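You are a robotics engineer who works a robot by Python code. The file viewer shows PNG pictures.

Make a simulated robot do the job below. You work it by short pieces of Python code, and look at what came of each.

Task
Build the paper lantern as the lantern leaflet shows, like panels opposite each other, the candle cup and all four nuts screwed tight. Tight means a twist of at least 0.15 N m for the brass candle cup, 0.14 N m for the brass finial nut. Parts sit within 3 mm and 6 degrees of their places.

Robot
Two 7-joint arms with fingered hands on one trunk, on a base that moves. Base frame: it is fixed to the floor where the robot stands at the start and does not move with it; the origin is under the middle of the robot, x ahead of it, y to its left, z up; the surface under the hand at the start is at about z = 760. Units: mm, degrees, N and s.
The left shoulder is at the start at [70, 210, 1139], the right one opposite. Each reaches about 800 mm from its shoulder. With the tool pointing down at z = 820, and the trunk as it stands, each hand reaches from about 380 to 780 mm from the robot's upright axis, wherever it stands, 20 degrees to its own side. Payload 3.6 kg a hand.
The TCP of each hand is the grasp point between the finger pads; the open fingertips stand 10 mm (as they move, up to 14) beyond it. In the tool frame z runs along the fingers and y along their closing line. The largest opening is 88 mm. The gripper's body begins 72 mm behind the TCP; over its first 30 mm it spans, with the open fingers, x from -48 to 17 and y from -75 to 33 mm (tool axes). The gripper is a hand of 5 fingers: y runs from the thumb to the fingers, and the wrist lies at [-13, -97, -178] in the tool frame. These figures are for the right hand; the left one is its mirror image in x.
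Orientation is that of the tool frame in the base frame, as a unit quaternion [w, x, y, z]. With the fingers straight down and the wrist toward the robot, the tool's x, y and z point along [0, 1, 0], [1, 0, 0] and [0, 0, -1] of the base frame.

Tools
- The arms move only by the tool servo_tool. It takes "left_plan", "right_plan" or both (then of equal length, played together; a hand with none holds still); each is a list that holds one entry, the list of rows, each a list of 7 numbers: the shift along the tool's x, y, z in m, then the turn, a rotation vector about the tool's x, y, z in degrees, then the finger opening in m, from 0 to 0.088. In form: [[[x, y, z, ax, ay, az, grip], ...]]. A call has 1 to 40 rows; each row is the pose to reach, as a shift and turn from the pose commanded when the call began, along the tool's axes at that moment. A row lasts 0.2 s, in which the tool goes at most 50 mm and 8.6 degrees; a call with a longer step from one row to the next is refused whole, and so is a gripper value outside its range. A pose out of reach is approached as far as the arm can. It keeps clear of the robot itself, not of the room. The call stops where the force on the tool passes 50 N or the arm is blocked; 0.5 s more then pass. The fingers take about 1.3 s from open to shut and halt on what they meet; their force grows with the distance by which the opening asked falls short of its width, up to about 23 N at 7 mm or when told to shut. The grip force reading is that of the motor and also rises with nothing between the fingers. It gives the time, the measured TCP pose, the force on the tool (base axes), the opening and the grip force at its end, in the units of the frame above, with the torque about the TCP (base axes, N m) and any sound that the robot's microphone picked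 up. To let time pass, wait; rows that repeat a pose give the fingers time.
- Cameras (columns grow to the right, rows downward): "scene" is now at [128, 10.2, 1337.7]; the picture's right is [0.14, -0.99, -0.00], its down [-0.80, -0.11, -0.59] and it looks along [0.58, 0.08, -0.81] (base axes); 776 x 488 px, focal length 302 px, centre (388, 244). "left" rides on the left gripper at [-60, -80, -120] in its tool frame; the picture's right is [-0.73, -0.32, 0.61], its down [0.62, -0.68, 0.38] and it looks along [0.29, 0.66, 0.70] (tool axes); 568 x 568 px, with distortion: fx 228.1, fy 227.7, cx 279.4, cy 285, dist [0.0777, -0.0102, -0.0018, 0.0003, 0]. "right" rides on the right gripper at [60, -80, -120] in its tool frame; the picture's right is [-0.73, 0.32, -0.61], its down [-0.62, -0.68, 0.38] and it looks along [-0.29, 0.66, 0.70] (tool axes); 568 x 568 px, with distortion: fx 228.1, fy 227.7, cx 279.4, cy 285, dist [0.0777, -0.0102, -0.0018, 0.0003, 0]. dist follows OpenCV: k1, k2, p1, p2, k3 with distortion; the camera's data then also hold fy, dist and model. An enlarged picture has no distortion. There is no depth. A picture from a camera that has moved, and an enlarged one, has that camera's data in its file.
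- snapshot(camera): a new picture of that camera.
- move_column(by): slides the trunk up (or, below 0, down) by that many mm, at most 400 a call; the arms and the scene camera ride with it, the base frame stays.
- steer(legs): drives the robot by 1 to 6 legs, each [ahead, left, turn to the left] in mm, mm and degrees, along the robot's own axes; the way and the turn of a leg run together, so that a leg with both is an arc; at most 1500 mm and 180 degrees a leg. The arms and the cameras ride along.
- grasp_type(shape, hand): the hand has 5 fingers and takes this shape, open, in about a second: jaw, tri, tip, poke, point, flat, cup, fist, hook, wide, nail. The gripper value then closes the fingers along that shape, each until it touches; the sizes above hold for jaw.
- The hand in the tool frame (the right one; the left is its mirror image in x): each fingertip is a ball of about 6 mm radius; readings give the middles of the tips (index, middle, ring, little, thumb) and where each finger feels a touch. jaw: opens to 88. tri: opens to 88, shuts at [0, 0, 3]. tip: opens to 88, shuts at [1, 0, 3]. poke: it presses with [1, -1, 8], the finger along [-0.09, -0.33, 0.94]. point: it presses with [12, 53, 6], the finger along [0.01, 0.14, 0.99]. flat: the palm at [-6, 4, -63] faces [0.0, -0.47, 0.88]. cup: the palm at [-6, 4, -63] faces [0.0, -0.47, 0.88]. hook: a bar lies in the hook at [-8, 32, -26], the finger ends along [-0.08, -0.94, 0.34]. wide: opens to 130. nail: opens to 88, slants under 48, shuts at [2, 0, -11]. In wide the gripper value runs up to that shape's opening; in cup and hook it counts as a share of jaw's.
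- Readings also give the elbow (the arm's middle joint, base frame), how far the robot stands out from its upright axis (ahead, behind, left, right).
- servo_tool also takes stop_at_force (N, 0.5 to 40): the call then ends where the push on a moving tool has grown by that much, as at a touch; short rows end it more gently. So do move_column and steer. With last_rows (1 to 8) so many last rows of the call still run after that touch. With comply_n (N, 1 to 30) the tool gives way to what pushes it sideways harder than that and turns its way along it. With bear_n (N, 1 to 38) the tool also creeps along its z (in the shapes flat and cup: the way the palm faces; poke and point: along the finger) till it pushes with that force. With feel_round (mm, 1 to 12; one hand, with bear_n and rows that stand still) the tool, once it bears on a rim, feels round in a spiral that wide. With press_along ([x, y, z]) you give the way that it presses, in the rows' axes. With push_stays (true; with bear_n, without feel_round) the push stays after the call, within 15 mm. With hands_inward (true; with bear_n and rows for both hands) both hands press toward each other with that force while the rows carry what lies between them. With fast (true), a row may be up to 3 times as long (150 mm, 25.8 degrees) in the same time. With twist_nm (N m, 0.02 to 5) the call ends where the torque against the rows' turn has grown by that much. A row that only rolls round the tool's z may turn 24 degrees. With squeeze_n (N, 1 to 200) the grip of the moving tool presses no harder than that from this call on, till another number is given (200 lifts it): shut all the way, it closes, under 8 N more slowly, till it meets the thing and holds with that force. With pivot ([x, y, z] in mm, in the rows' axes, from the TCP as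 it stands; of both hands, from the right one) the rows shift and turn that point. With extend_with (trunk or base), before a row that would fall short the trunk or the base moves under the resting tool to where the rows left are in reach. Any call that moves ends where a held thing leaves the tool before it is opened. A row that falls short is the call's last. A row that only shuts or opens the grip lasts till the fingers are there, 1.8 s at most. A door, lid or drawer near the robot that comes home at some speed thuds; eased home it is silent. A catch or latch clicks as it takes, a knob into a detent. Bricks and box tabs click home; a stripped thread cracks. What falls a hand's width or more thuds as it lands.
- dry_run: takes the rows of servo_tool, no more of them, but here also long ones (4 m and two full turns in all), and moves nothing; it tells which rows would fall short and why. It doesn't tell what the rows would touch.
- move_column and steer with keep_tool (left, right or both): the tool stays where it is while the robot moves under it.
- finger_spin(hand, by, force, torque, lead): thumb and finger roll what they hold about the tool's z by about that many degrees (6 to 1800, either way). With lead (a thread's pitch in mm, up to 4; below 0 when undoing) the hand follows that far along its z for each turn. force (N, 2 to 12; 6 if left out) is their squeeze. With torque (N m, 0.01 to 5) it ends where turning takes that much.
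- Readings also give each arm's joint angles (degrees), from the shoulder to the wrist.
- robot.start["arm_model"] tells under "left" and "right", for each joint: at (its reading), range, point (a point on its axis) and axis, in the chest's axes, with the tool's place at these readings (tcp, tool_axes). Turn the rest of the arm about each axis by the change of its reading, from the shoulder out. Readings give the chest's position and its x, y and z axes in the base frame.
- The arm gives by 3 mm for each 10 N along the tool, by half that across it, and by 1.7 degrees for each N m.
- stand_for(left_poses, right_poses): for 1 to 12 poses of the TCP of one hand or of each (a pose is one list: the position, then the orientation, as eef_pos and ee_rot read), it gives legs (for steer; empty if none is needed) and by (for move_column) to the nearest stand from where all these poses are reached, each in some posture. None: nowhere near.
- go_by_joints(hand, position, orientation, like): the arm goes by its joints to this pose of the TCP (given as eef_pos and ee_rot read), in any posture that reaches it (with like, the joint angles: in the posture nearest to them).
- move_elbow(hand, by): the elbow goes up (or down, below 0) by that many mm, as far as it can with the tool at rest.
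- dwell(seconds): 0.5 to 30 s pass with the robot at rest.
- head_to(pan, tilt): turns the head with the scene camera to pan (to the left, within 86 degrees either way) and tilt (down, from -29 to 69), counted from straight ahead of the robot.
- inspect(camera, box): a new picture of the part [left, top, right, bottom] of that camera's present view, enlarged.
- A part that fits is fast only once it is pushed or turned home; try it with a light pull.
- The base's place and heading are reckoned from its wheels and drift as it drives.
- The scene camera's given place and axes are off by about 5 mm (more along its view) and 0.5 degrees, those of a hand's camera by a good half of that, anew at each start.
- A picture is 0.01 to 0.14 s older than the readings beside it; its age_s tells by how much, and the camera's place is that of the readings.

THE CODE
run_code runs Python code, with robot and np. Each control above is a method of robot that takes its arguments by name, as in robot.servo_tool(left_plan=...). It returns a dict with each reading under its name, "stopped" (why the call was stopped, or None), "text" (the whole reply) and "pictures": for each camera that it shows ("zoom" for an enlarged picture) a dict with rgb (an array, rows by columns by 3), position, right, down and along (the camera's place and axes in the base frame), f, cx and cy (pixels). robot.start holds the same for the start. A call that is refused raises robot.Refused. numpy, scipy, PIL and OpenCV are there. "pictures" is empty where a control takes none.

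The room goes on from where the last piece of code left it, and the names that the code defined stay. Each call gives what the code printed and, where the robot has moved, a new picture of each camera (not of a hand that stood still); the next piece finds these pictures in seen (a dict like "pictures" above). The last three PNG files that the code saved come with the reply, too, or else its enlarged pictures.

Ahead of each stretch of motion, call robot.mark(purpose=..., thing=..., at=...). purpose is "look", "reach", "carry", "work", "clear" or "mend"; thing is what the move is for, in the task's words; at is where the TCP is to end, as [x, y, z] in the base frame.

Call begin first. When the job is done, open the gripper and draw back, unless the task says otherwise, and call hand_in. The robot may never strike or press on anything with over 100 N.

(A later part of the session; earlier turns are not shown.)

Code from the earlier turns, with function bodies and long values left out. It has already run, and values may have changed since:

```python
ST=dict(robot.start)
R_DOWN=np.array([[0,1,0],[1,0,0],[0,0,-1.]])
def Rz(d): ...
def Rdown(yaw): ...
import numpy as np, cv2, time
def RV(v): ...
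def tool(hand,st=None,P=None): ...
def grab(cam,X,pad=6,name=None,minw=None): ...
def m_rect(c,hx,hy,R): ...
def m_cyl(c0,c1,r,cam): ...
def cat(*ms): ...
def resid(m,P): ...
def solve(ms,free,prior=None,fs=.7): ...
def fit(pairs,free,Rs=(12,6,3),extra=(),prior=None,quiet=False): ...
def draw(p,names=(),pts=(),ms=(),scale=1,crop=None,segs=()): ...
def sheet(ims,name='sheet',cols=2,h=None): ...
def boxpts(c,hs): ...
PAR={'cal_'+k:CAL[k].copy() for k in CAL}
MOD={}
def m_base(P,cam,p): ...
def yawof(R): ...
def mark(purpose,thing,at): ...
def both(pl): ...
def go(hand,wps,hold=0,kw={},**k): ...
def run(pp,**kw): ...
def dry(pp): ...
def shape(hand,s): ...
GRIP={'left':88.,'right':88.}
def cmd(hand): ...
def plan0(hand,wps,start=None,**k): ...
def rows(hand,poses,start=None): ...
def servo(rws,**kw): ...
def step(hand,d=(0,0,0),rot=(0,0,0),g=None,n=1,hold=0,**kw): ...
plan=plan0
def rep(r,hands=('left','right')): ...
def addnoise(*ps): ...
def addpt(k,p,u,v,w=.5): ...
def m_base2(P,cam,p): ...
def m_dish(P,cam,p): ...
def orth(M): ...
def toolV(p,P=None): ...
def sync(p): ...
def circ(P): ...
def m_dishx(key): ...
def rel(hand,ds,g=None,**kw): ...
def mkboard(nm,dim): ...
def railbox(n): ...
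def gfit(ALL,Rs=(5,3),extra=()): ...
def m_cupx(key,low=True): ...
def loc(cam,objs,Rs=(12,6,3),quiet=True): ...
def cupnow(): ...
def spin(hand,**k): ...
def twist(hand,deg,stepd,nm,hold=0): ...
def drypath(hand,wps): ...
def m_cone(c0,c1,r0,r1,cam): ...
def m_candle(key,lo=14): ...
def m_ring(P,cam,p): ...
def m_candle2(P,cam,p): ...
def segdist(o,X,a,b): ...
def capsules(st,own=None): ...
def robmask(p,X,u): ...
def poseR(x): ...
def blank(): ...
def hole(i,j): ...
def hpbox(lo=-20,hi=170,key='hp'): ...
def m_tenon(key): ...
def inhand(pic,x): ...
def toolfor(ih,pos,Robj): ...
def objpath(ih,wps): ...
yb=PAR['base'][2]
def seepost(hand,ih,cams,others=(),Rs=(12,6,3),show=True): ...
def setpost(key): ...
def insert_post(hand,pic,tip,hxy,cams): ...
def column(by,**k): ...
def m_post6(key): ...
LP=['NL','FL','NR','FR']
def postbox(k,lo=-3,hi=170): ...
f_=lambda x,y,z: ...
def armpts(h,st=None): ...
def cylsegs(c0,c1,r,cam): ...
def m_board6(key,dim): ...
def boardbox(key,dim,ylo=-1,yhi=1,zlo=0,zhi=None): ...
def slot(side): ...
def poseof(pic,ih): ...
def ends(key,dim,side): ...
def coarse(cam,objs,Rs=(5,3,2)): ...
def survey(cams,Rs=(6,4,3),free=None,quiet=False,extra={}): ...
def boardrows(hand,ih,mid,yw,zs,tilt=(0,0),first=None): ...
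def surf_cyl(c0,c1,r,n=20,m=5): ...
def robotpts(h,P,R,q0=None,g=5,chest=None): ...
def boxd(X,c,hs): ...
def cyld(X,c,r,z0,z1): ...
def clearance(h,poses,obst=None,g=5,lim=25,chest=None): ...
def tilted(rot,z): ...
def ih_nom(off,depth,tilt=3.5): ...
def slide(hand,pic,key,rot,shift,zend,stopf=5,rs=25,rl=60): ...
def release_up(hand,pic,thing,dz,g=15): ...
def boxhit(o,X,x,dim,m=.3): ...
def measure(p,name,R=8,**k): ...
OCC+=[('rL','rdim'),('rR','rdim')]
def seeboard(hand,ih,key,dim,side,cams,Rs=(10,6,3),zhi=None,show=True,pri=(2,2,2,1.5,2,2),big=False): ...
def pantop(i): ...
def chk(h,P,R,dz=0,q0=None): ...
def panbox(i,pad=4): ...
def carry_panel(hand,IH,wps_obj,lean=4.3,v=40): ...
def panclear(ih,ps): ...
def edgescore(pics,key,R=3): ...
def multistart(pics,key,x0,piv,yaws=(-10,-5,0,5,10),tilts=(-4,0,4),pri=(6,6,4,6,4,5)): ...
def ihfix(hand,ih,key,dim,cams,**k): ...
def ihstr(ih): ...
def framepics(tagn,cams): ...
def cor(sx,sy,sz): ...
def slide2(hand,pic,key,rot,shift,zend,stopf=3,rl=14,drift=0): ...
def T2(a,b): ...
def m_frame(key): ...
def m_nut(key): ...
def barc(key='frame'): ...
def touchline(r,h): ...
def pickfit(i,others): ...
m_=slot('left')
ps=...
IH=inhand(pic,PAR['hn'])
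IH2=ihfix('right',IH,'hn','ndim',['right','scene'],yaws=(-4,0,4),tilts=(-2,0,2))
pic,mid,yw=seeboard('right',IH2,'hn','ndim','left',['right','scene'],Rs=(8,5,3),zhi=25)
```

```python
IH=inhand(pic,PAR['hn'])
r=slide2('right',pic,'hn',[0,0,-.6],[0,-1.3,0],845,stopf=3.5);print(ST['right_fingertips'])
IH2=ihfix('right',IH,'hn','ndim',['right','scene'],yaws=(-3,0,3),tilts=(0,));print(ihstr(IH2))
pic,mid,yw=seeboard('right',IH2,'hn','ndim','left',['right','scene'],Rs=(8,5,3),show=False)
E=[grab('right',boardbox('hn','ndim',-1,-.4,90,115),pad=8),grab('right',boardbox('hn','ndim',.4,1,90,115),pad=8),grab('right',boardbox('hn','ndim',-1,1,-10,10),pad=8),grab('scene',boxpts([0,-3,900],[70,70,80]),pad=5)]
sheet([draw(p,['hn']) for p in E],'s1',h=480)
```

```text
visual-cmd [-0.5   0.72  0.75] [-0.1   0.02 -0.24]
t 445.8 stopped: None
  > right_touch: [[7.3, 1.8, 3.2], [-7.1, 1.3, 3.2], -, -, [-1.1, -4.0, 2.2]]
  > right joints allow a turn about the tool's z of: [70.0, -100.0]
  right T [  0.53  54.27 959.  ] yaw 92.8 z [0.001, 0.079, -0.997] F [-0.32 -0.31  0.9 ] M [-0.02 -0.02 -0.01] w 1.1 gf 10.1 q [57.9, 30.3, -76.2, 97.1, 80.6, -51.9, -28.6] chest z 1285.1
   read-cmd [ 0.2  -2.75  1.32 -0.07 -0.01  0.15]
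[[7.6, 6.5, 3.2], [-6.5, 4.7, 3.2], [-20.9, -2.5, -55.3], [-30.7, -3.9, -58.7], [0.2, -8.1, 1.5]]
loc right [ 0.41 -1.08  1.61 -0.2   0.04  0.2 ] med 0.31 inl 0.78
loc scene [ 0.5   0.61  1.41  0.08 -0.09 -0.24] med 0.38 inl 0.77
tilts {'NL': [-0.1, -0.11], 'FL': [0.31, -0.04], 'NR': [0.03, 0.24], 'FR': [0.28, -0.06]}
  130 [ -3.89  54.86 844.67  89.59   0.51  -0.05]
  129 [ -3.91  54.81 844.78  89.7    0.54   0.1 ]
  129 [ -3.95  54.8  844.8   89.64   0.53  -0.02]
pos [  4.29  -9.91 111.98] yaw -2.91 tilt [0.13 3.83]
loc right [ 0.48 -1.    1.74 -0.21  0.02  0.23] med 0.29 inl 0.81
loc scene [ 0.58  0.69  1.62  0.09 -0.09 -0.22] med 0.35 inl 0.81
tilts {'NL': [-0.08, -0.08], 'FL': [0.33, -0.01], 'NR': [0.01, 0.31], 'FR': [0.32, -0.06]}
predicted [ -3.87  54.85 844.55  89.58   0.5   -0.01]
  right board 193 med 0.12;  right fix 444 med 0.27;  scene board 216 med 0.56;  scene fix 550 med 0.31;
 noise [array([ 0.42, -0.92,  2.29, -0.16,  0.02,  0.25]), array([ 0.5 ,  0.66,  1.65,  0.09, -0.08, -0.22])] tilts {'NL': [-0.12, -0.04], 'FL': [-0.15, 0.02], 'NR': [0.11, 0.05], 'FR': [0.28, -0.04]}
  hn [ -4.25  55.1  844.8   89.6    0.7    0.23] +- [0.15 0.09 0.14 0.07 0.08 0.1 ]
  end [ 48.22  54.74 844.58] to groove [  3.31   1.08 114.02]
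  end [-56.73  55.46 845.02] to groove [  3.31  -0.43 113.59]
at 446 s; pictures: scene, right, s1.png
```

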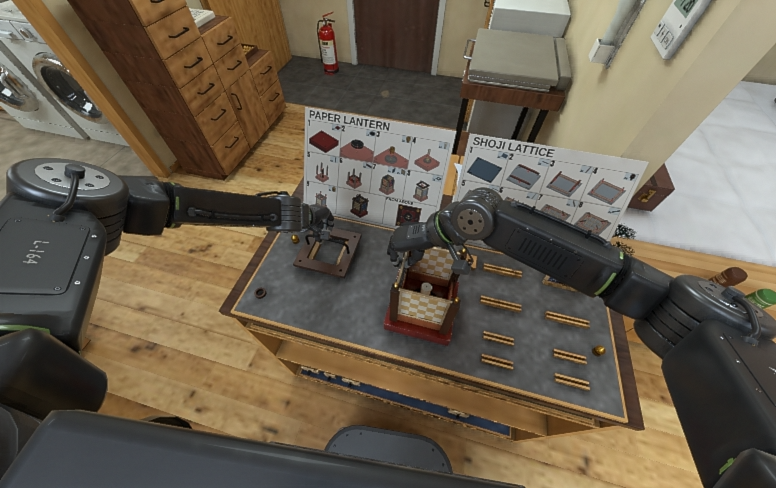

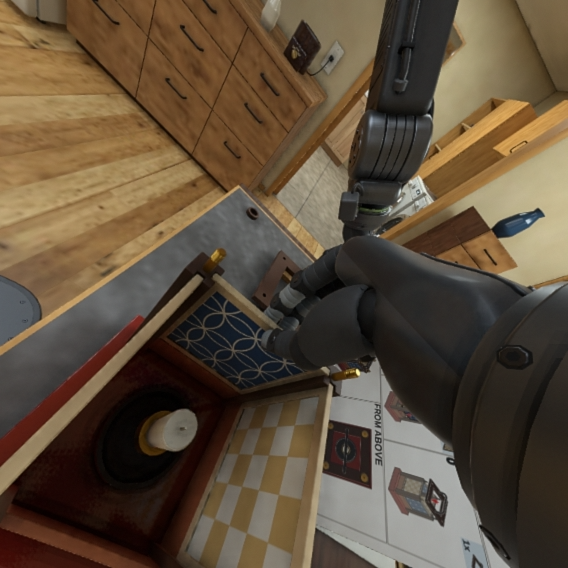

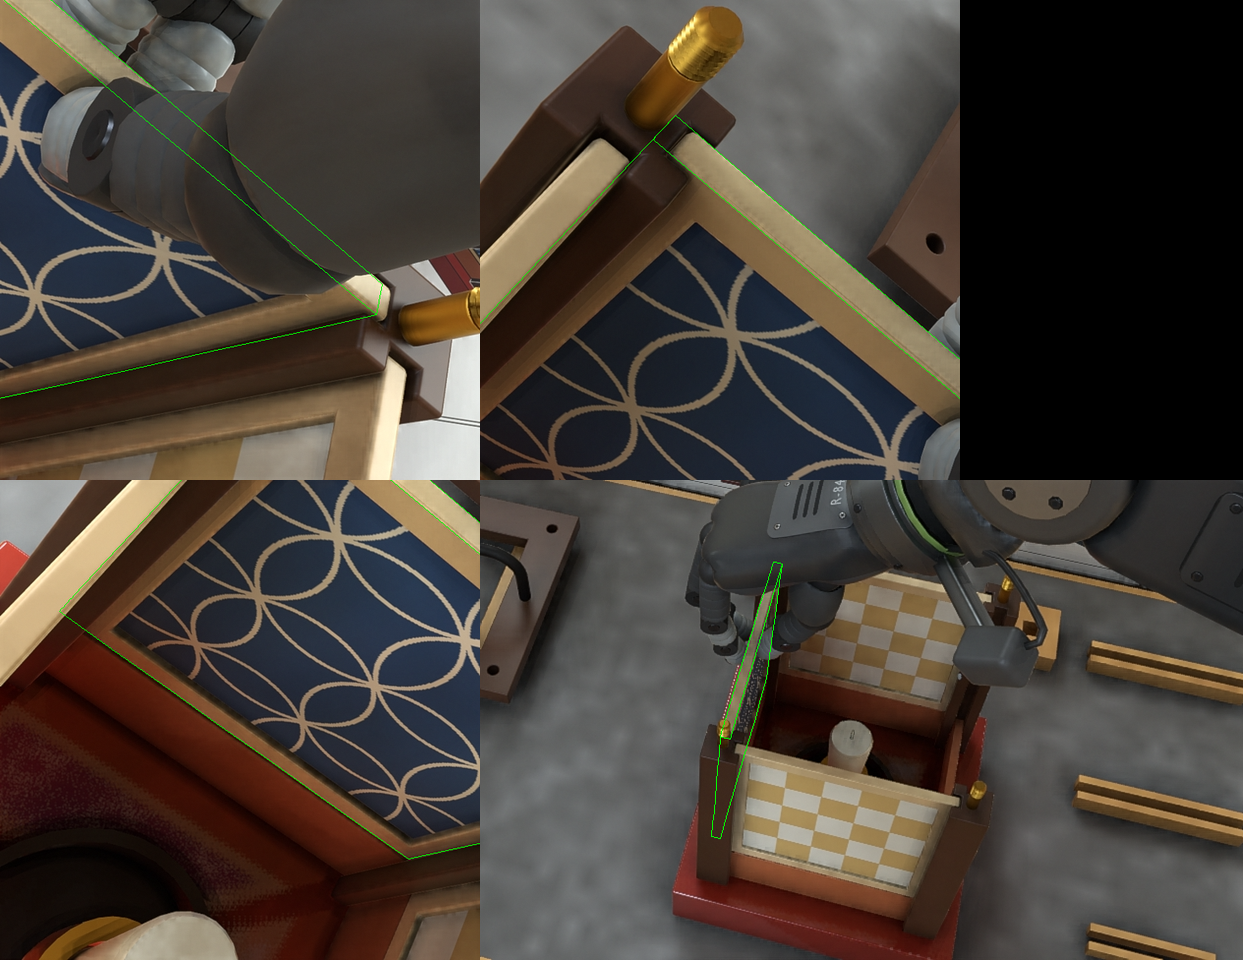

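```python
p0,R0_=cmd('right');p1=p0+[0,0,-1.8]
r=run({'right':[(p0+[0,0,-1],R0_,0),(p1,R0_,0)]},stop_at_force=2.5)
p1,R0_=cmd('right');mark('clear','blue panel',p1+[0,0,50]);GRIP['right']=16
r=run({'right':[(p1,R0_,16),(p1+[0,0,8],R0_,16),(p1+[0,0,26],R0_,16)]})
PAR['pL']=np.r_[slot('left')[:2],842.4,90+yb,0,0];MOD['pL']=m_board6('pL','ndim');OCC.append(('pL','ndim'))
SV=survey(['right','scene'],free=[3,4,5],quiet=True)
E=[grab('right',boardbox('pL','ndim',-1,-.4,90,115),pad=8),grab('right',boardbox('pL','ndim',.4,1,90,115),pad=8),grab('right',boardbox('pL','ndim',-1,1,-10,10),pad=8)]
sheet([draw(p,['pL']) for p in E],'s1',cols=3,h=450)
tp,Rp=pantop(2);p0,R0_=cmd('right')
ps=plan('right',[(p0+[0,-5,28],None,18),([60,-130,1012],60,22),([tp[0]-8,tp[1]+15,970],8,22),(tp+[0,0,17],0,22)],v=45,w=8,rnd=25)
clearance('right',[(p,R) for p,R,g in ps],g=22);print([(np.round(p).tolist(),round(yawof(R))) for p,R,g in ps]);rr=dry({'right':ps})
```

```text
t 446.6 stopped: None
  > right_touch: [[7.0, 1.4, 3.5], [-7.1, 1.0, 3.0], -, -, [-1.6, -3.2, 2.9]]
  > right joints allow a turn about the tool's z of: [70.0, -100.0]
  right T [ -1.72  56.02 956.7 ] yaw 92.8 z [0.001, 0.079, -0.997] F [0.36 0.4  1.  ] M [-0.02  0.02  0.02] w 1.1 gf 9.2 q [57.7, 30.3, -76.3, 97.0, 80.4, -51.7, -28.6] chest z 1285.1
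   read-cmd [-2.04 -1.    0.82 -0.07 -0.01  0.15]
t 448.6 stopped: None
  > right joints allow a turn about the tool's z of: [70.0, -100.0]
  right T [ -0.89  56.25 981.1 ] yaw 92.8 z [0.001, 0.079, -0.997] F [-0.4   0.36  0.3 ] M [-0.01 -0.02  0.  ] w 16.2 gf 0.1 q [60.5, 30.8, -76.1, 99.1, 81.6, -53.3, -26.2] chest z 1286.6
   read-cmd [-1.21 -0.76 -0.78 -0.07 -0.01  0.15]
loc right [ 1.47 -0.76  2.37 -0.18 -0.08  0.18] med 0.35 inl 0.78
loc scene [ 1.02  1.55  1.85  0.14 -0.13 -0.25] med 0.32 inl 0.84
tilts {'NL': [-0.08, 0.05], 'FL': [-0.05, -0.07], 'NR': [0.04, 0.18], 'FR': [0.28, -0.05]}
ik [ 50.  60. -69.  78.  51. -40.  38.] 0.0 {}
[([2.0, 51.0, 992.0], 93), ([9.0, 26.0, 1008.0], 88), ([22.0, -13.0, 1011.0], 81), ([35.0, -54.0, 1011.0], 74), ([49.0, -95.0, 1011.0], 66), ([62.0, -133.0, 1010.0], 59), ([77.0, -165.0, 1005.0], 51), ([92.0, -196.0, 999.0], 44), ([107.0, -227.0, 993.0], 36), ([122.0, -257.0, 986.0], 28), ([137.0, -288.0, 980.0], 21), ([152.0, -318.0, 973.0], 13), ([163.0, -340.0, 952.0], 6), ([168.0, -351.0, 917.0], 2), ([170.0, -354.0, 903.0], 0)]
dry: every row is in reach
right fingertips at the last pose, as now bent (base frame): [[745.0, -269.0, 902.0], [750.0, -284.0, 902.0], [735.0, -302.0, 952.0], [737.0, -311.0, 957.0], [721.0, -285.0, 903.0]]
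at 449 s; pictures: scene, right, s1.png
```

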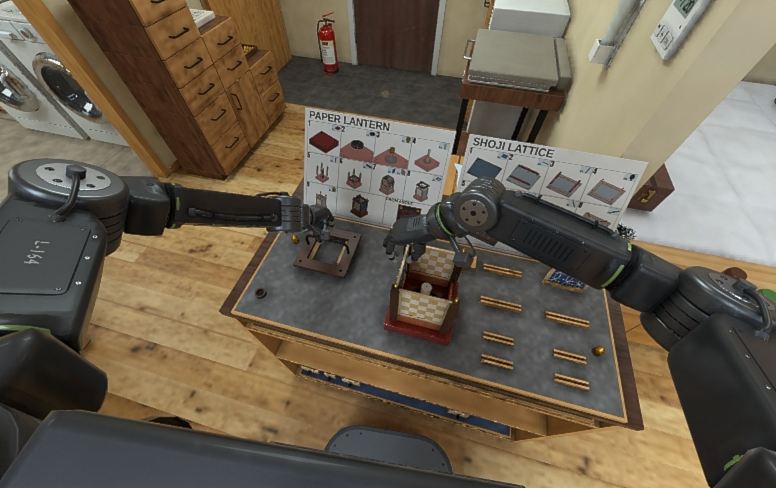

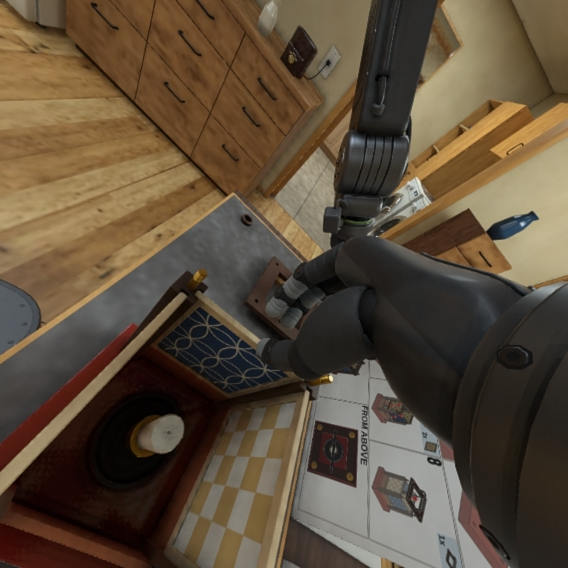

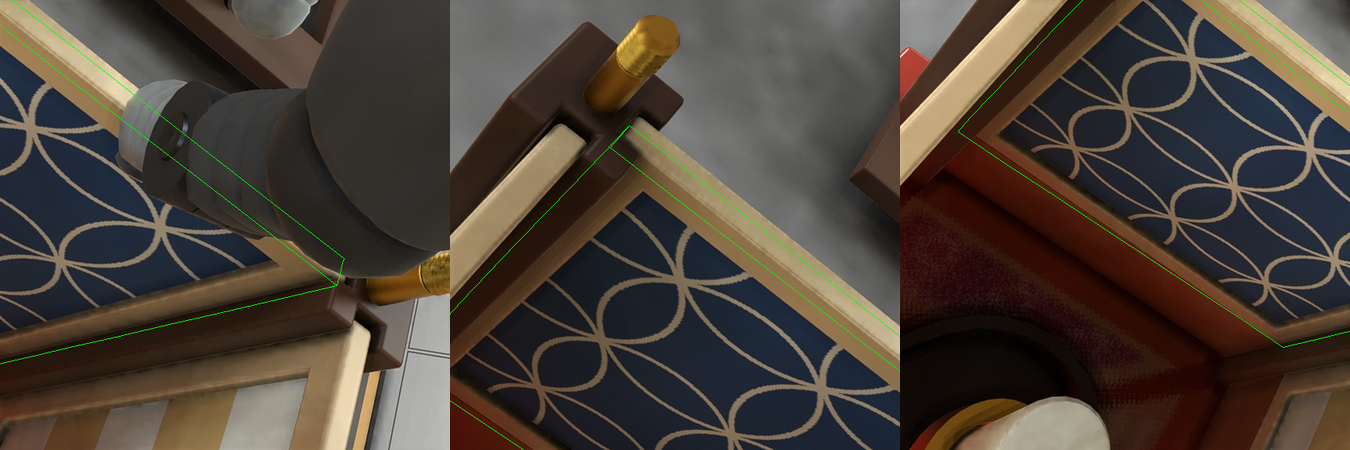

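```python
mark('reach','blue panel',tp)
r=run({'right':ps})
def pickfit(i,hand='right'):
    k='pan%d'%i;Ls=loc('scene',['base']+LP,Rs=(10,6,3))
    H_=grab(hand,panbox(i),pad=10);S_=grab('scene',panbox(i),pad=6);nk=addnoise(H_,S_);best=[]
    for dz in(-3,0,3):
        PAR[nk[0]]=np.array([0,0,dz,0,0,0.]);fit([(H_,k)],[nk[0]],Rs=(14,8,4),prior={nk[0]:(np.zeros(6),[2,2,2,.12,.12,.12])},quiet=True);best.append((edgescore([H_],k),PAR[nk[0]].copy()))
    best.sort(key=lambda t:-t[0]);print(best);PAR[nk[0]]=best[0][1]
    prs=[(H_,k),(S_,k)]+[(p,q) for q,p in Ls.items()]
    fr={q:None for q in nk};fr[k]=None;pr={q:(np.zeros(6),[2,2,2,.12,.12,.12]) for q in nk};pr[k]=(PAR[k].copy(),[.7,.7,.5,.7])
    fit(prs,fr,Rs=(6,3),prior=pr);x=PAR[k];PAR['hn']=np.r_[x[:2],771.6,x[2],0,x[3]];ih=inhand(H_,PAR['hn'])
    print(ihstr(ih),'top',ih[0]+ih[1][:,2]*115,toolV(H_)[0],tool(hand)[0],cmd(hand)[0])
    sheet([draw(H_,[k]),draw(S_,[k]),draw(grab(hand,boxpts(tool(hand)[0],[10,22,18]),pad=10))],'s1',cols=3,h=500)
    return H_,ih
H_,ih=pickfit(2)
LA=grab('scene',boxpts([0,-3,900],[70,70,80]),pad=5);draw(LA,['pL','pN','pF'],scale=1.5).save('s2.png')
```

```text
t 453.0 stopped: None
  > right joints allow a turn about the tool's z of: [110.0, -20.0]
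  right T [ 169.63 -354.15  904.4 ] yaw 0.1 z [-0.001, 0.002, -1.0] F [ 0.31 -0.32 -1.1 ] M [ 0.04 -0.03  0.02] w 22.1 gf 0.0 q [49.6, 60.8, -68.8, 79.5, 50.8, -40.0, 38.2] chest z 1284.2
   read-cmd [-0.43 -0.3   1.13  0.09  0.07  0.1 ]
loc scene [ 0.79 -0.07  0.85  0.07 -0.1  -0.16] +- [0.35 0.4  0.32 0.03 0.03 0.03] med 0.33 inl 0.86
[(np.float64(69.0752794711998), array([ 2.22,  0.64,  1.36, -0.03,  0.04,  0.01])), (np.float64(66.02605995518276), array([ 1.19,  1.43,  2.22,  0.01,  0.03, -0.06])), (np.float64(56.98105244442653), array([-0.32,  2.52,  3.67,  0.02,  0.05, -0.06]))]
fit med 0.21 px
  n_right_124 [ 1.1  -0.35  1.75 -0.02  0.04 -0.  ] +- [0.47 0.39 0.69 0.11 0.11 0.1 ]
  n_scene_124 [ 1.38 -0.19  1.11  0.05 -0.15 -0.16] +- [0.42 0.55 0.36 0.05 0.03 0.03]
  pan2 [ 162.21 -352.59    0.72    4.17] +- [0.41 0.26 0.13 0.2 ]
pos [  2.9  -10.37 130.79] yaw 0.59 tilt [-0.1   4.18] top [ 3.11 -1.98 16.09] [ 172.55 -355.73  902.39] [ 169.63 -354.15  904.4 ] [ 170.06 -353.86  903.27]
at 453 s; pictures: scene, right, s1.png, s2.png
```

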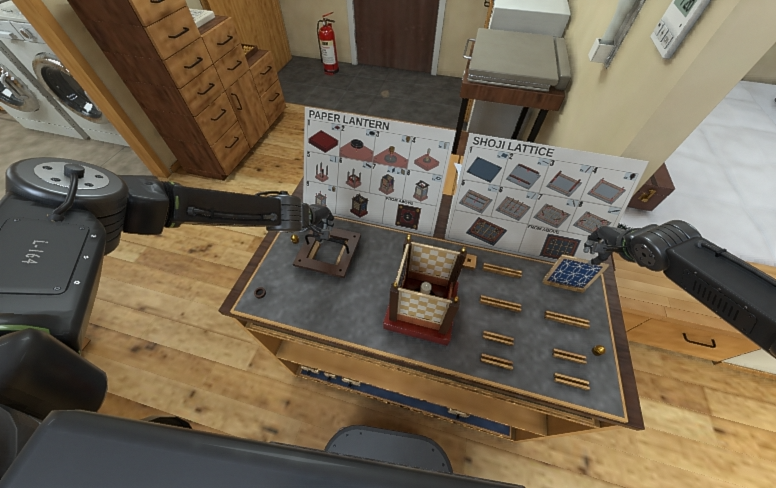

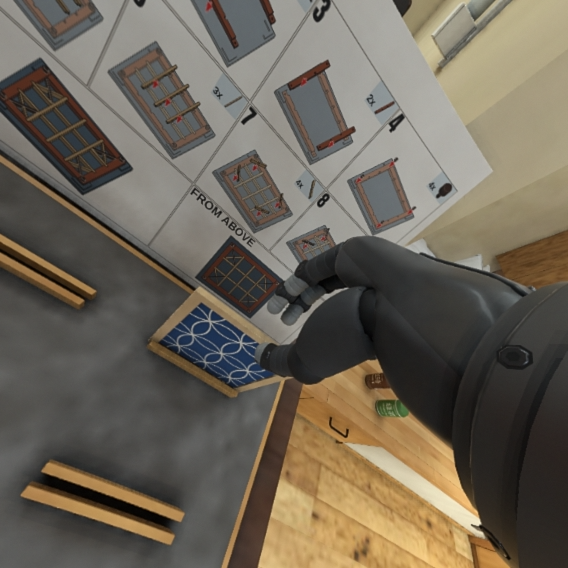

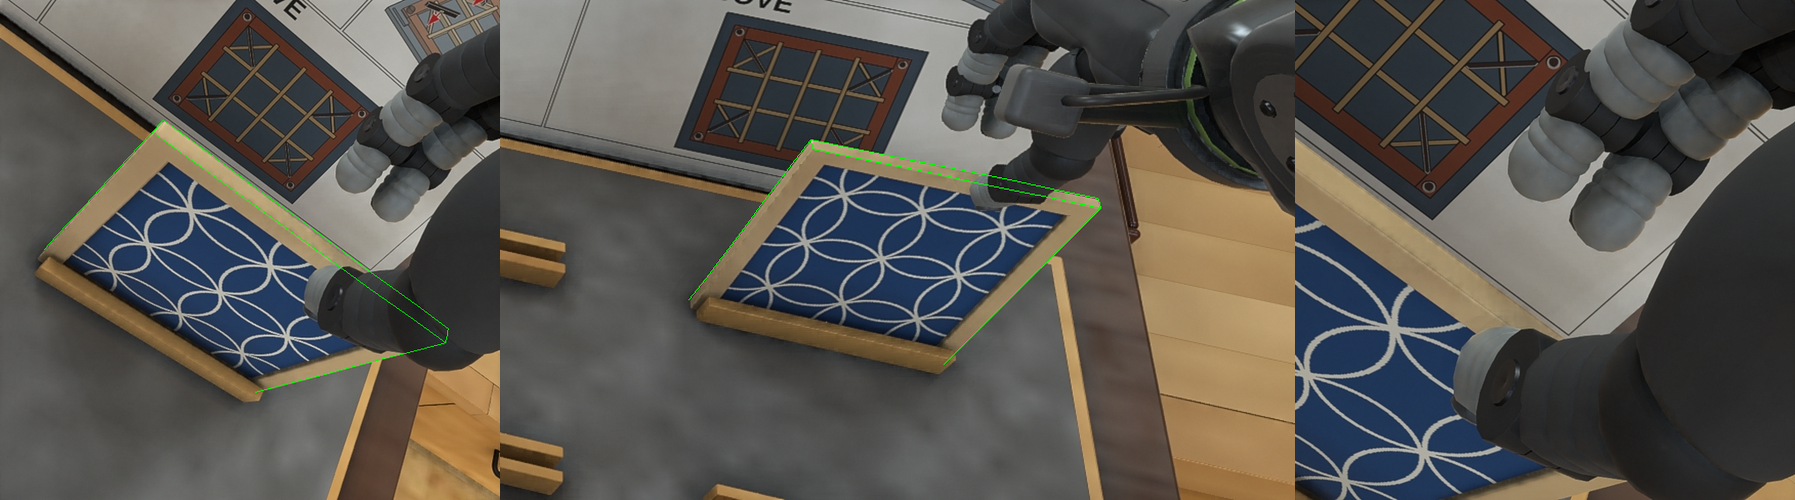

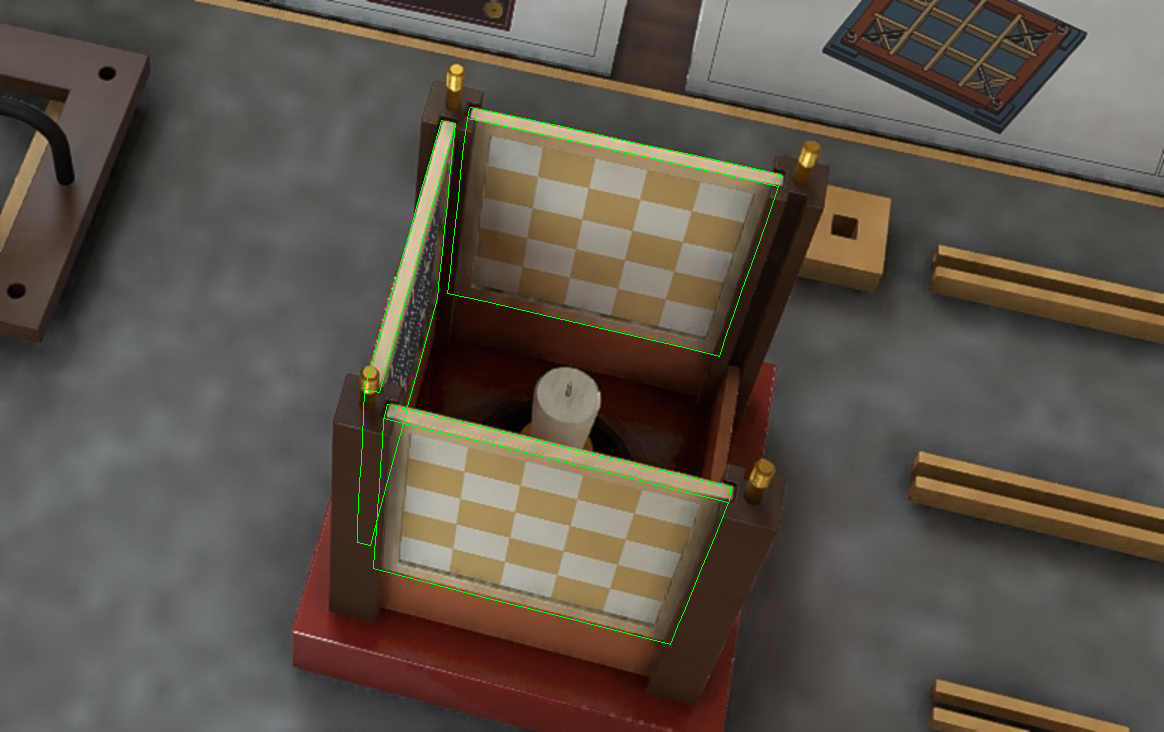

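```python
sync(H_);tp,Rp=pantop(2)
g=np.array([tp[0],tp[1],884.0]);Rg=Rdown(.7)
r=run({'right':[(g+[0,0,9],Rg,18),(g+[0,0,2],Rg,16),(g,Rg,16)]},squeeze_n=10)
H_,ih=pickfit(2)
```

```text
visual-cmd [ 2.49 -1.87 -0.88] [ 0.11 -0.02  0.12]
t 454.3 stopped: None
  > right joints allow a turn about the tool's z of: [110.0, -10.0]
  right T [ 166.99 -350.24  885.5 ] yaw 0.5 z [-0.001, -0.008, -1.0] F [ 0.64  0.62 -0.1 ] M [-0.01  0.   -0.01] w 13.7 gf 0.0 q [47.9, 59.2, -69.1, 77.8, 48.6, -38.1, 39.1] chest z 1284.2
   read-cmd [-3.58  2.24  1.5  -0.48  0.08 -0.18]
loc scene [ 0.82 -0.06  0.89  0.08 -0.1  -0.16] +- [0.35 0.4  0.32 0.03 0.03 0.03] med 0.35 inl 0.85
[(np.float64(73.28946021966445), array([ 0.42, -1.88,  3.31,  0.1 ,  0.01, -0.12])), (np.float64(57.91283838549413), array([-0.62,  0.86, -2.74, -0.01,  0.  , -0.07])), (np.float64(57.91274912313109), array([-0.62,  0.86, -2.74, -0.01,  0.  , -0.07]))]
fit med 0.23 px
  n_right_125 [ 0.46 -1.98  3.13  0.09  0.01 -0.1 ] +- [0.44 0.38 0.71 0.11 0.11 0.1 ]
  n_scene_125 [ 1.38 -0.19  1.17  0.06 -0.14 -0.16] +- [0.42 0.55 0.36 0.05 0.04 0.03]
  pan2 [ 162.23 -352.51    0.6     4.17] +- [0.41 0.26 0.13 0.2 ]
pos [  0.76  -7.81 112.76] yaw -0.10 tilt [0.46 4.23] top [-0.15  0.67 -1.92] [ 169.92 -352.38  884.37] [ 166.99 -350.24  885.5 ] [ 170.56 -352.49  884.  ]
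at 454 s; pictures: scene, right, s1.png
```

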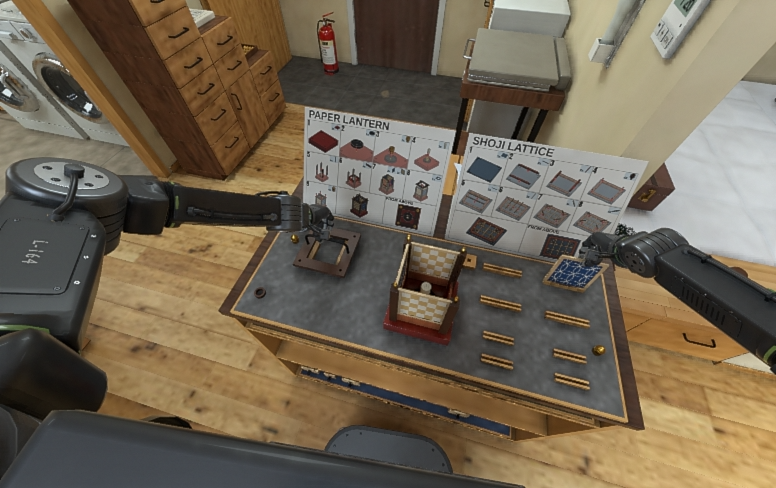

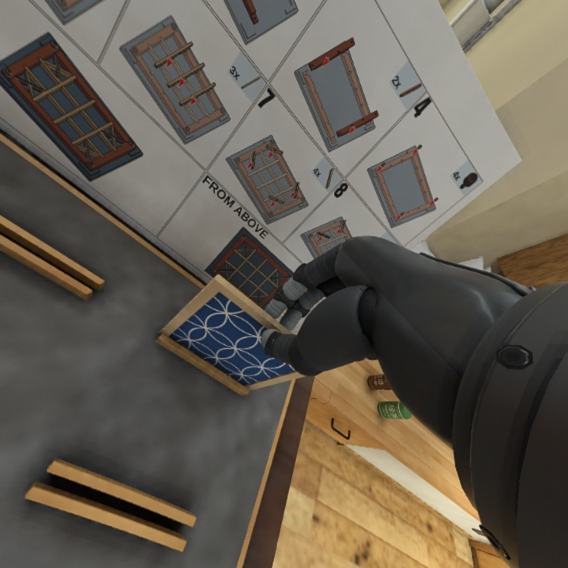

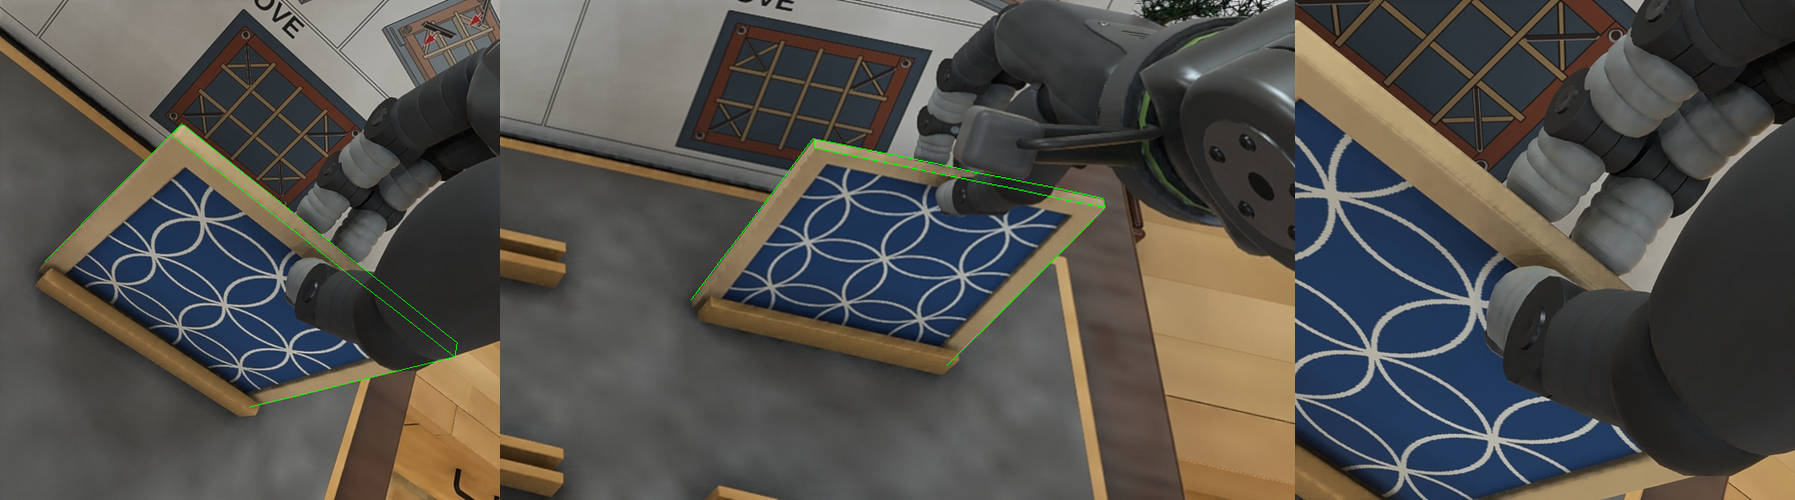

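```python
p0,R0_=cmd('right');p1=p0+[.8,0,0]
r=run({'right':[(p1,R0_,0),(p1,R0_,0),(p1,R0_,0),(p1,R0_,0),(p1,R0_,0)]},squeeze_n=10);print(ST['right_fingertips'])
IH=(np.array([.5,-9.2,112.7]),R_DOWN.T@RV([0,4.0,0])@Rz(-1.5));m_=slot('right')
ps=carry_panel('right',IH,[110,([130,-290,980],30),([30,-150,996],75),([m_[0]+2,m_[1]-15,997],90+yb),(np.r_[m_[:2],989],90+yb)],lean=4.1)
print([(np.round(p,0).tolist(),round(yawof(R))) for p,R,g in ps]);panclear(IH,ps);rr=dry({'right':ps})
```

```text
t 456.0 stopped: None
  > left_mean force: [0.12, 0.02, -0.26]
  > right_mean force: [-0.09, -0.14, -0.2]
  > right_touch: [[7.2, 3.2, 3.3], [-8.5, 1.6, 2.3], -, -, [-0.1, -1.4, 3.2]]
  > right joints allow a turn about the tool's z of: [110.0, -10.0]
  right T [ 168.64 -351.57  884.8 ] yaw 0.7 z [-0.001, -0.008, -1.0] F [0.  0.  0.6] M [ 0.03 -0.04  0.02] w 1.3 gf 9.8 q [48.1, 58.9, -69.1, 77.1, 49.0, -38.1, 38.5] chest z 1284.2
   read-cmd [-2.73  0.92  0.8  -0.48  0.08 -0.02]
[[7.3, 6.2, 2.9], [-7.3, 6.3, 3.1], [-20.7, -5.6, -50.5], [-29.5, -7.8, -55.4], [0.7, -7.2, 1.2]]
[([172.0, -352.0, 887.0], 1), ([172.0, -352.0, 893.0], 1), ([173.0, -352.0, 904.0], 1), ([173.0, -352.0, 917.0], 1), ([173.0, -352.0, 954.0], 1), ([173.0, -352.0, 992.0], 1), ([169.0, -346.0, 1022.0], 3), ([161.0, -335.0, 1040.0], 9), ([153.0, -322.0, 1055.0], 16), ([144.0, -309.0, 1071.0], 22), ([135.0, -295.0, 1085.0], 29), ([123.0, -278.0, 1093.0], 35), ([109.0, -259.0, 1097.0], 41), ([95.0, -238.0, 1099.0], 48), ([80.0, -218.0, 1101.0], 54), ([66.0, -198.0, 1103.0], 61), ([51.0, -178.0, 1106.0], 67), ([37.0, -157.0, 1108.0], 74), ([24.0, -131.0, 1109.0], 80), ([12.0, -100.0, 1109.0], 87), ([3.0, -71.0, 1105.0], 92), ([0.0, -60.0, 1102.0], 92)]
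panel clear {'candle': 112, 'NL': 114, 'FL': 114, 'NR': 11, 'FR': 11}
dry: every row is in reach
right fingertips at the last pose, as now bent (base frame): [[463.0, -55.0, 1100.0], [477.0, -50.0, 1100.0], [495.0, -60.0, 1153.0], [504.0, -58.0, 1158.0], [475.0, -65.0, 1100.0]]
at 456 s; pictures: scene, right
```

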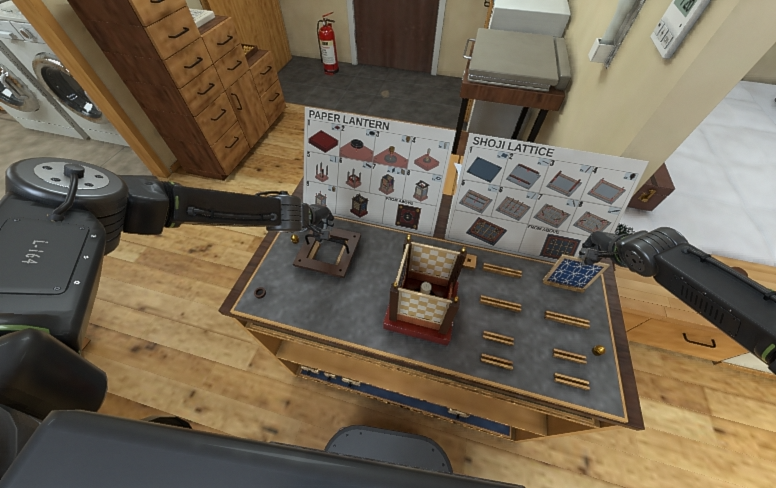

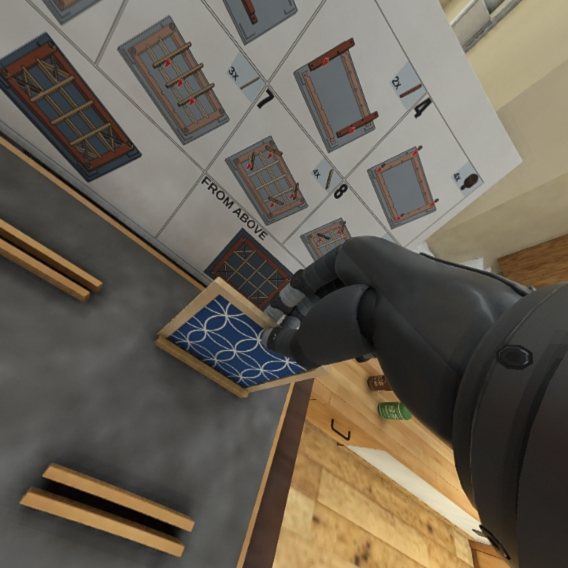

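```python
mark('carry','blue panel',np.r_[m_[:2],955])
r=run({'right':ps});print(ST['right_fingertips'])
IH2=ihfix('right',IH,'hn','ndim',['right','scene'],yaws=(-8,-4,0,4,8),tilts=(-3,0,3));print(ihstr(IH2))
pic,mid,yw=seeboard('right',IH2,'hn','ndim','right',['right','scene'],Rs=(8,5,3),zhi=25)
print(ihstr(inhand(pic,PAR['hn'])))
```

```text
t 461.8 stopped: None
  > right_touch: [[6.1, 1.9, 3.2], [-7.3, 1.2, 4.2], -, -, [-1.1, -3.4, 2.4]]
  > right joints allow a turn about the tool's z of: [200.0, -80.0]
  right T [  -0.79  -58.05 1102.3 ] yaw 91.9 z [-0.004, 0.063, -0.998] F [ 0.31 -0.32  0.9 ] M [-0.02 -0.02 -0.01] w 0.1 gf 10.1 q [68.0, 50.6, -64.4, 113.4, 98.5, -66.2, -27.9] chest z 1284.1
   read-cmd [-1.12  1.86  0.23 -0.36  0.11  0.04]
[[7.3, 6.2, 2.9], [-7.9, 6.3, 4.0], [-21.1, -4.1, -55.2], [-31.1, -4.4, -61.0], [-1.5, -6.4, 3.5]]
loc right [-0.2   0.7   1.13  0.1  -0.02 -0.12] med 0.26 inl 0.92
loc scene [ 0.32  0.48  1.84  0.08 -0.07 -0.17] med 0.28 inl 0.86
tilts {'NL': [-0.23, -0.03], 'FL': [-0.13, 0.14], 'NR': [0.05, -0.02], 'FR': [0.06, -0.02]}
  172 [ -7.97 -59.8  988.    92.49  -0.42   4.27]
  172 [ -7.97 -59.8  988.    92.49  -0.42   4.27]
  114 [ -5.69 -56.86 988.63  91.52   1.32   2.99]
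  97 [ -5.32 -63.2  988.75  89.93  -1.61   1.77]
pos [  6.52  -8.99 113.42] yaw 0.50 tilt [4.18 4.04]
loc right [-0.38  0.65  1.15  0.1   0.   -0.13] med 0.27 inl 0.90
loc scene [ 0.52  0.6   1.59  0.1  -0.08 -0.15] med 0.30 inl 0.87
tilts {'NL': [-0.22, -0.06], 'FL': [-0.13, 0.36], 'NR': [0.05, -0.05], 'FR': [0.07, -0.07]}
predicted [ -8.05 -59.79 987.92  92.5   -0.41   4.25]
  right board 234 med 0.13;  right fix 1046 med 0.22;  scene board 289 med 0.09;  scene fix 739 med 0.28;
 noise [array([-0.14,  0.6 ,  1.24,  0.09, -0.03, -0.12]), array([ 0.46,  0.73,  2.23,  0.1 , -0.08, -0.18])] tilts {'NL': [-0.22, -0.04], 'FL': [-0.12, 0.08], 'NR': [0.06, -0.04], 'FR': [0.04, -0.03]}
  hn [ -7.96 -59.76 988.18  92.51  -0.41   4.28] +- [0.2  0.18 0.14 0.04 0.06 0.07]
  end [ 44.33 -57.47 984.25] to groove [  7.94  -3.53 -25.65]
  end [-60.24 -62.04 992.11] to groove [  7.55   0.29 -33.51]
pos [  6.5   -8.99 113.21] yaw 0.53 tilt [4.19 4.  ]
at 462 s; pictures: scene, right, s1.png
```

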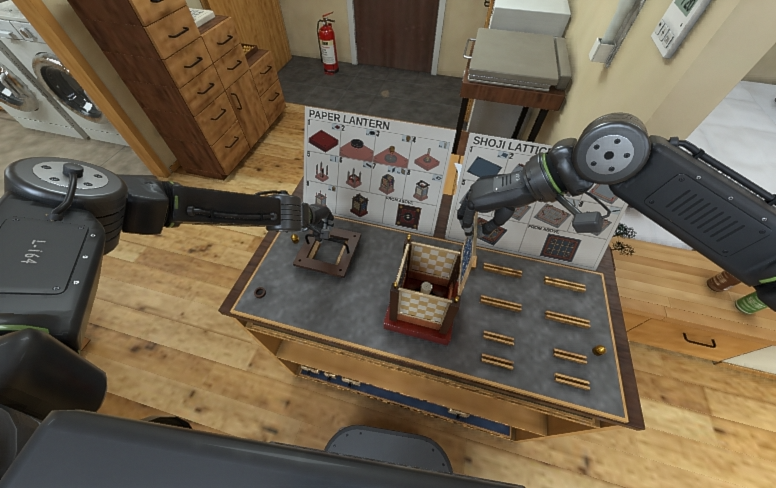

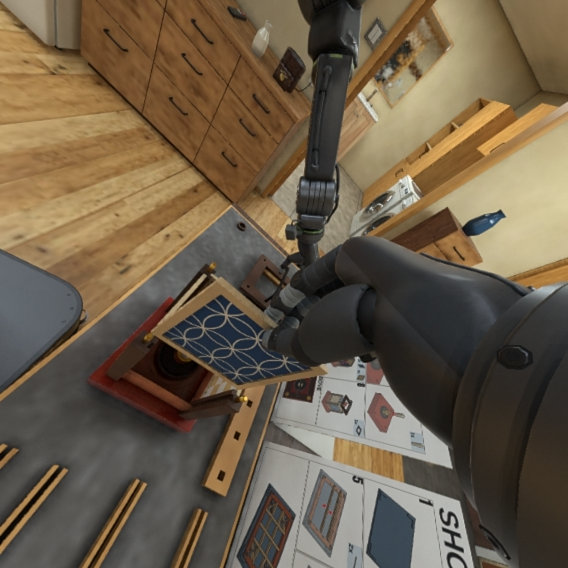

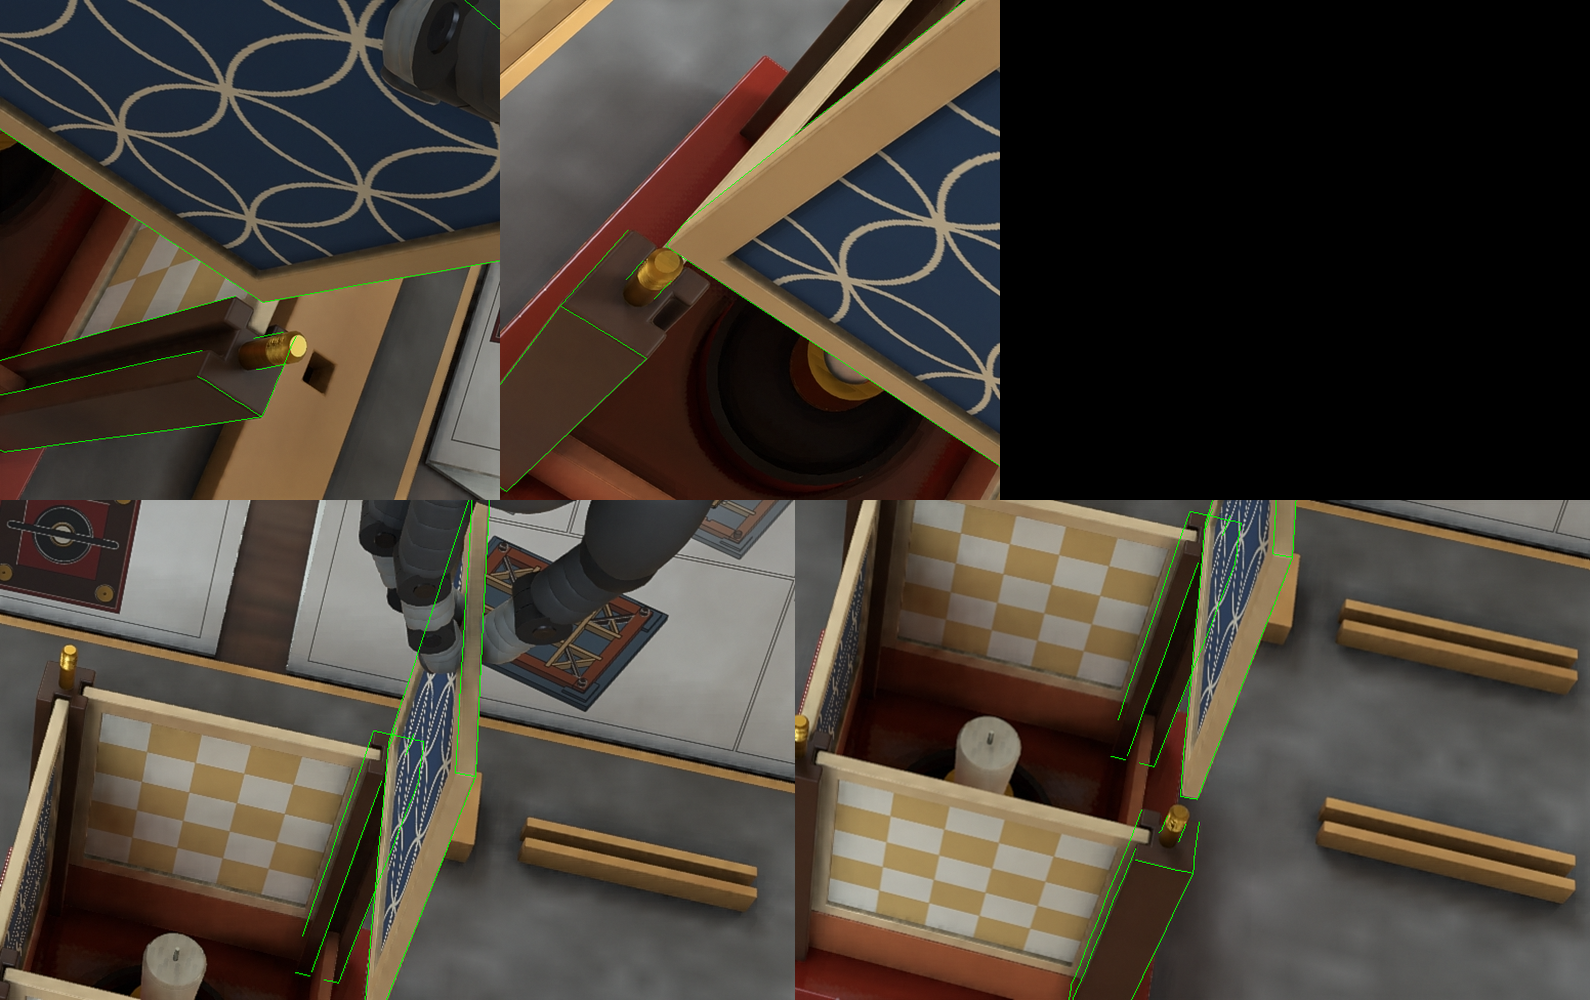

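```python
IH=inhand(pic,PAR['hn']);sync(pic)
r=run({'right':boardrows('right',IH,mid,yw,[986,983,982.5])},stop_at_force=4);print(ST['right_fingertips'])
IH2=ihfix('right',IH,'hn','ndim',['right','scene'],yaws=(-4,0,4),tilts=(-2,0,2));print(ihstr(IH2))
pic,mid,yw=seeboard('right',IH2,'hn','ndim','right',['right','scene'],Rs=(8,5,3),zhi=25)
print(ihstr(inhand(pic,PAR['hn'])))
```

```text
visual-cmd [-1.63  1.97 -0.34] [-0.26  0.1   0.11]
t 462.8 stopped: None
  > right_touch: [[7.3, 2.1, 2.1], [-7.8, 2.5, 3.2], -, -, [-1.0, -2.6, 2.7]]
  > right joints allow a turn about the tool's z of: [190.0, -140.0]
  right T [  -3.59  -60.56 1096.8 ] yaw 89.8 z [0.073, 0.07, -0.995] F [-0.52 -0.88 -0.6 ] M [-0.01  0.01  0.  ] w 0.1 gf 10.2 q [66.7, 52.9, -64.7, 117.8, 92.8, -62.3, -24.9] chest z 1284.1
   read-cmd [-1.58 -0.25  0.57  0.07  0.02 -0.42]
[[7.3, 6.2, 2.9], [-7.9, 6.3, 4.0], [-21.1, -4.1, -55.2], [-31.1, -4.4, -61.0], [-1.5, -6.4, 3.5]]
loc right [ 0.19  1.26  1.16  0.2  -0.09 -0.11] med 0.21 inl 0.90
loc scene [-0.2   0.7   1.34  0.08 -0.05 -0.3 ] med 0.34 inl 0.79
tilts {'NL': [-0.31, 0.05], 'FL': [-0.31, 0.07], 'NR': [0.08, 0.01], 'FR': [0.01, 0.08]}
  164 [ -0.6  -60.46 982.14  90.23   0.05   0.21]
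  164 [ -0.6  -60.46 982.18  90.25   0.06   0.2 ]
  164 [ -0.6  -60.46 982.18  90.25   0.06   0.2 ]
  164 [ -0.6  -60.46 982.18  90.25   0.06   0.2 ]
pos [  6.73  -8.87 114.03] yaw 0.41 tilt [4.29 4.18]
loc right [ 0.22  1.23  1.17  0.2  -0.09 -0.12] med 0.22 inl 0.90
loc scene [-0.15  0.66  1.27  0.07 -0.06 -0.31] med 0.37 inl 0.82
tilts {'NL': [-0.32, 0.05], 'FL': [-0.33, 0.07], 'NR': [0.08, 0.01], 'FR': [0.01, 0.08]}
predicted [ -0.6  -60.45 982.16  90.23   0.05   0.21]
  right board 234 med 0.12;  right fix 1155 med 0.21;  scene board 277 med 0.09;  scene fix 736 med 0.30;
 noise [array([ 0.34,  1.42,  1.54,  0.21, -0.15, -0.12]), array([ 1.2 ,  0.13,  1.85,  0.05, -0.14, -0.22])] tilts {'NL': [-0.21, 0.04], 'FL': [-0.19, 0.16], 'NR': [0.12, 0.05], 'FR': [0.02, 0.05]}
  hn [ -0.52 -60.58 982.58  90.32   0.17   0.26] +- [0.19 0.17 0.14 0.04 0.06 0.07]
  end [ 51.96 -60.28 982.34] to groove [  0.52  -0.66 -23.74]
  end [-53.   -60.87 982.82] to groove [  0.52  -1.02 -24.22]
pos [  6.72  -9.02 113.28] yaw 0.46 tilt [4.3  4.02]
at 463 s; pictures: scene, right, s1.png
```

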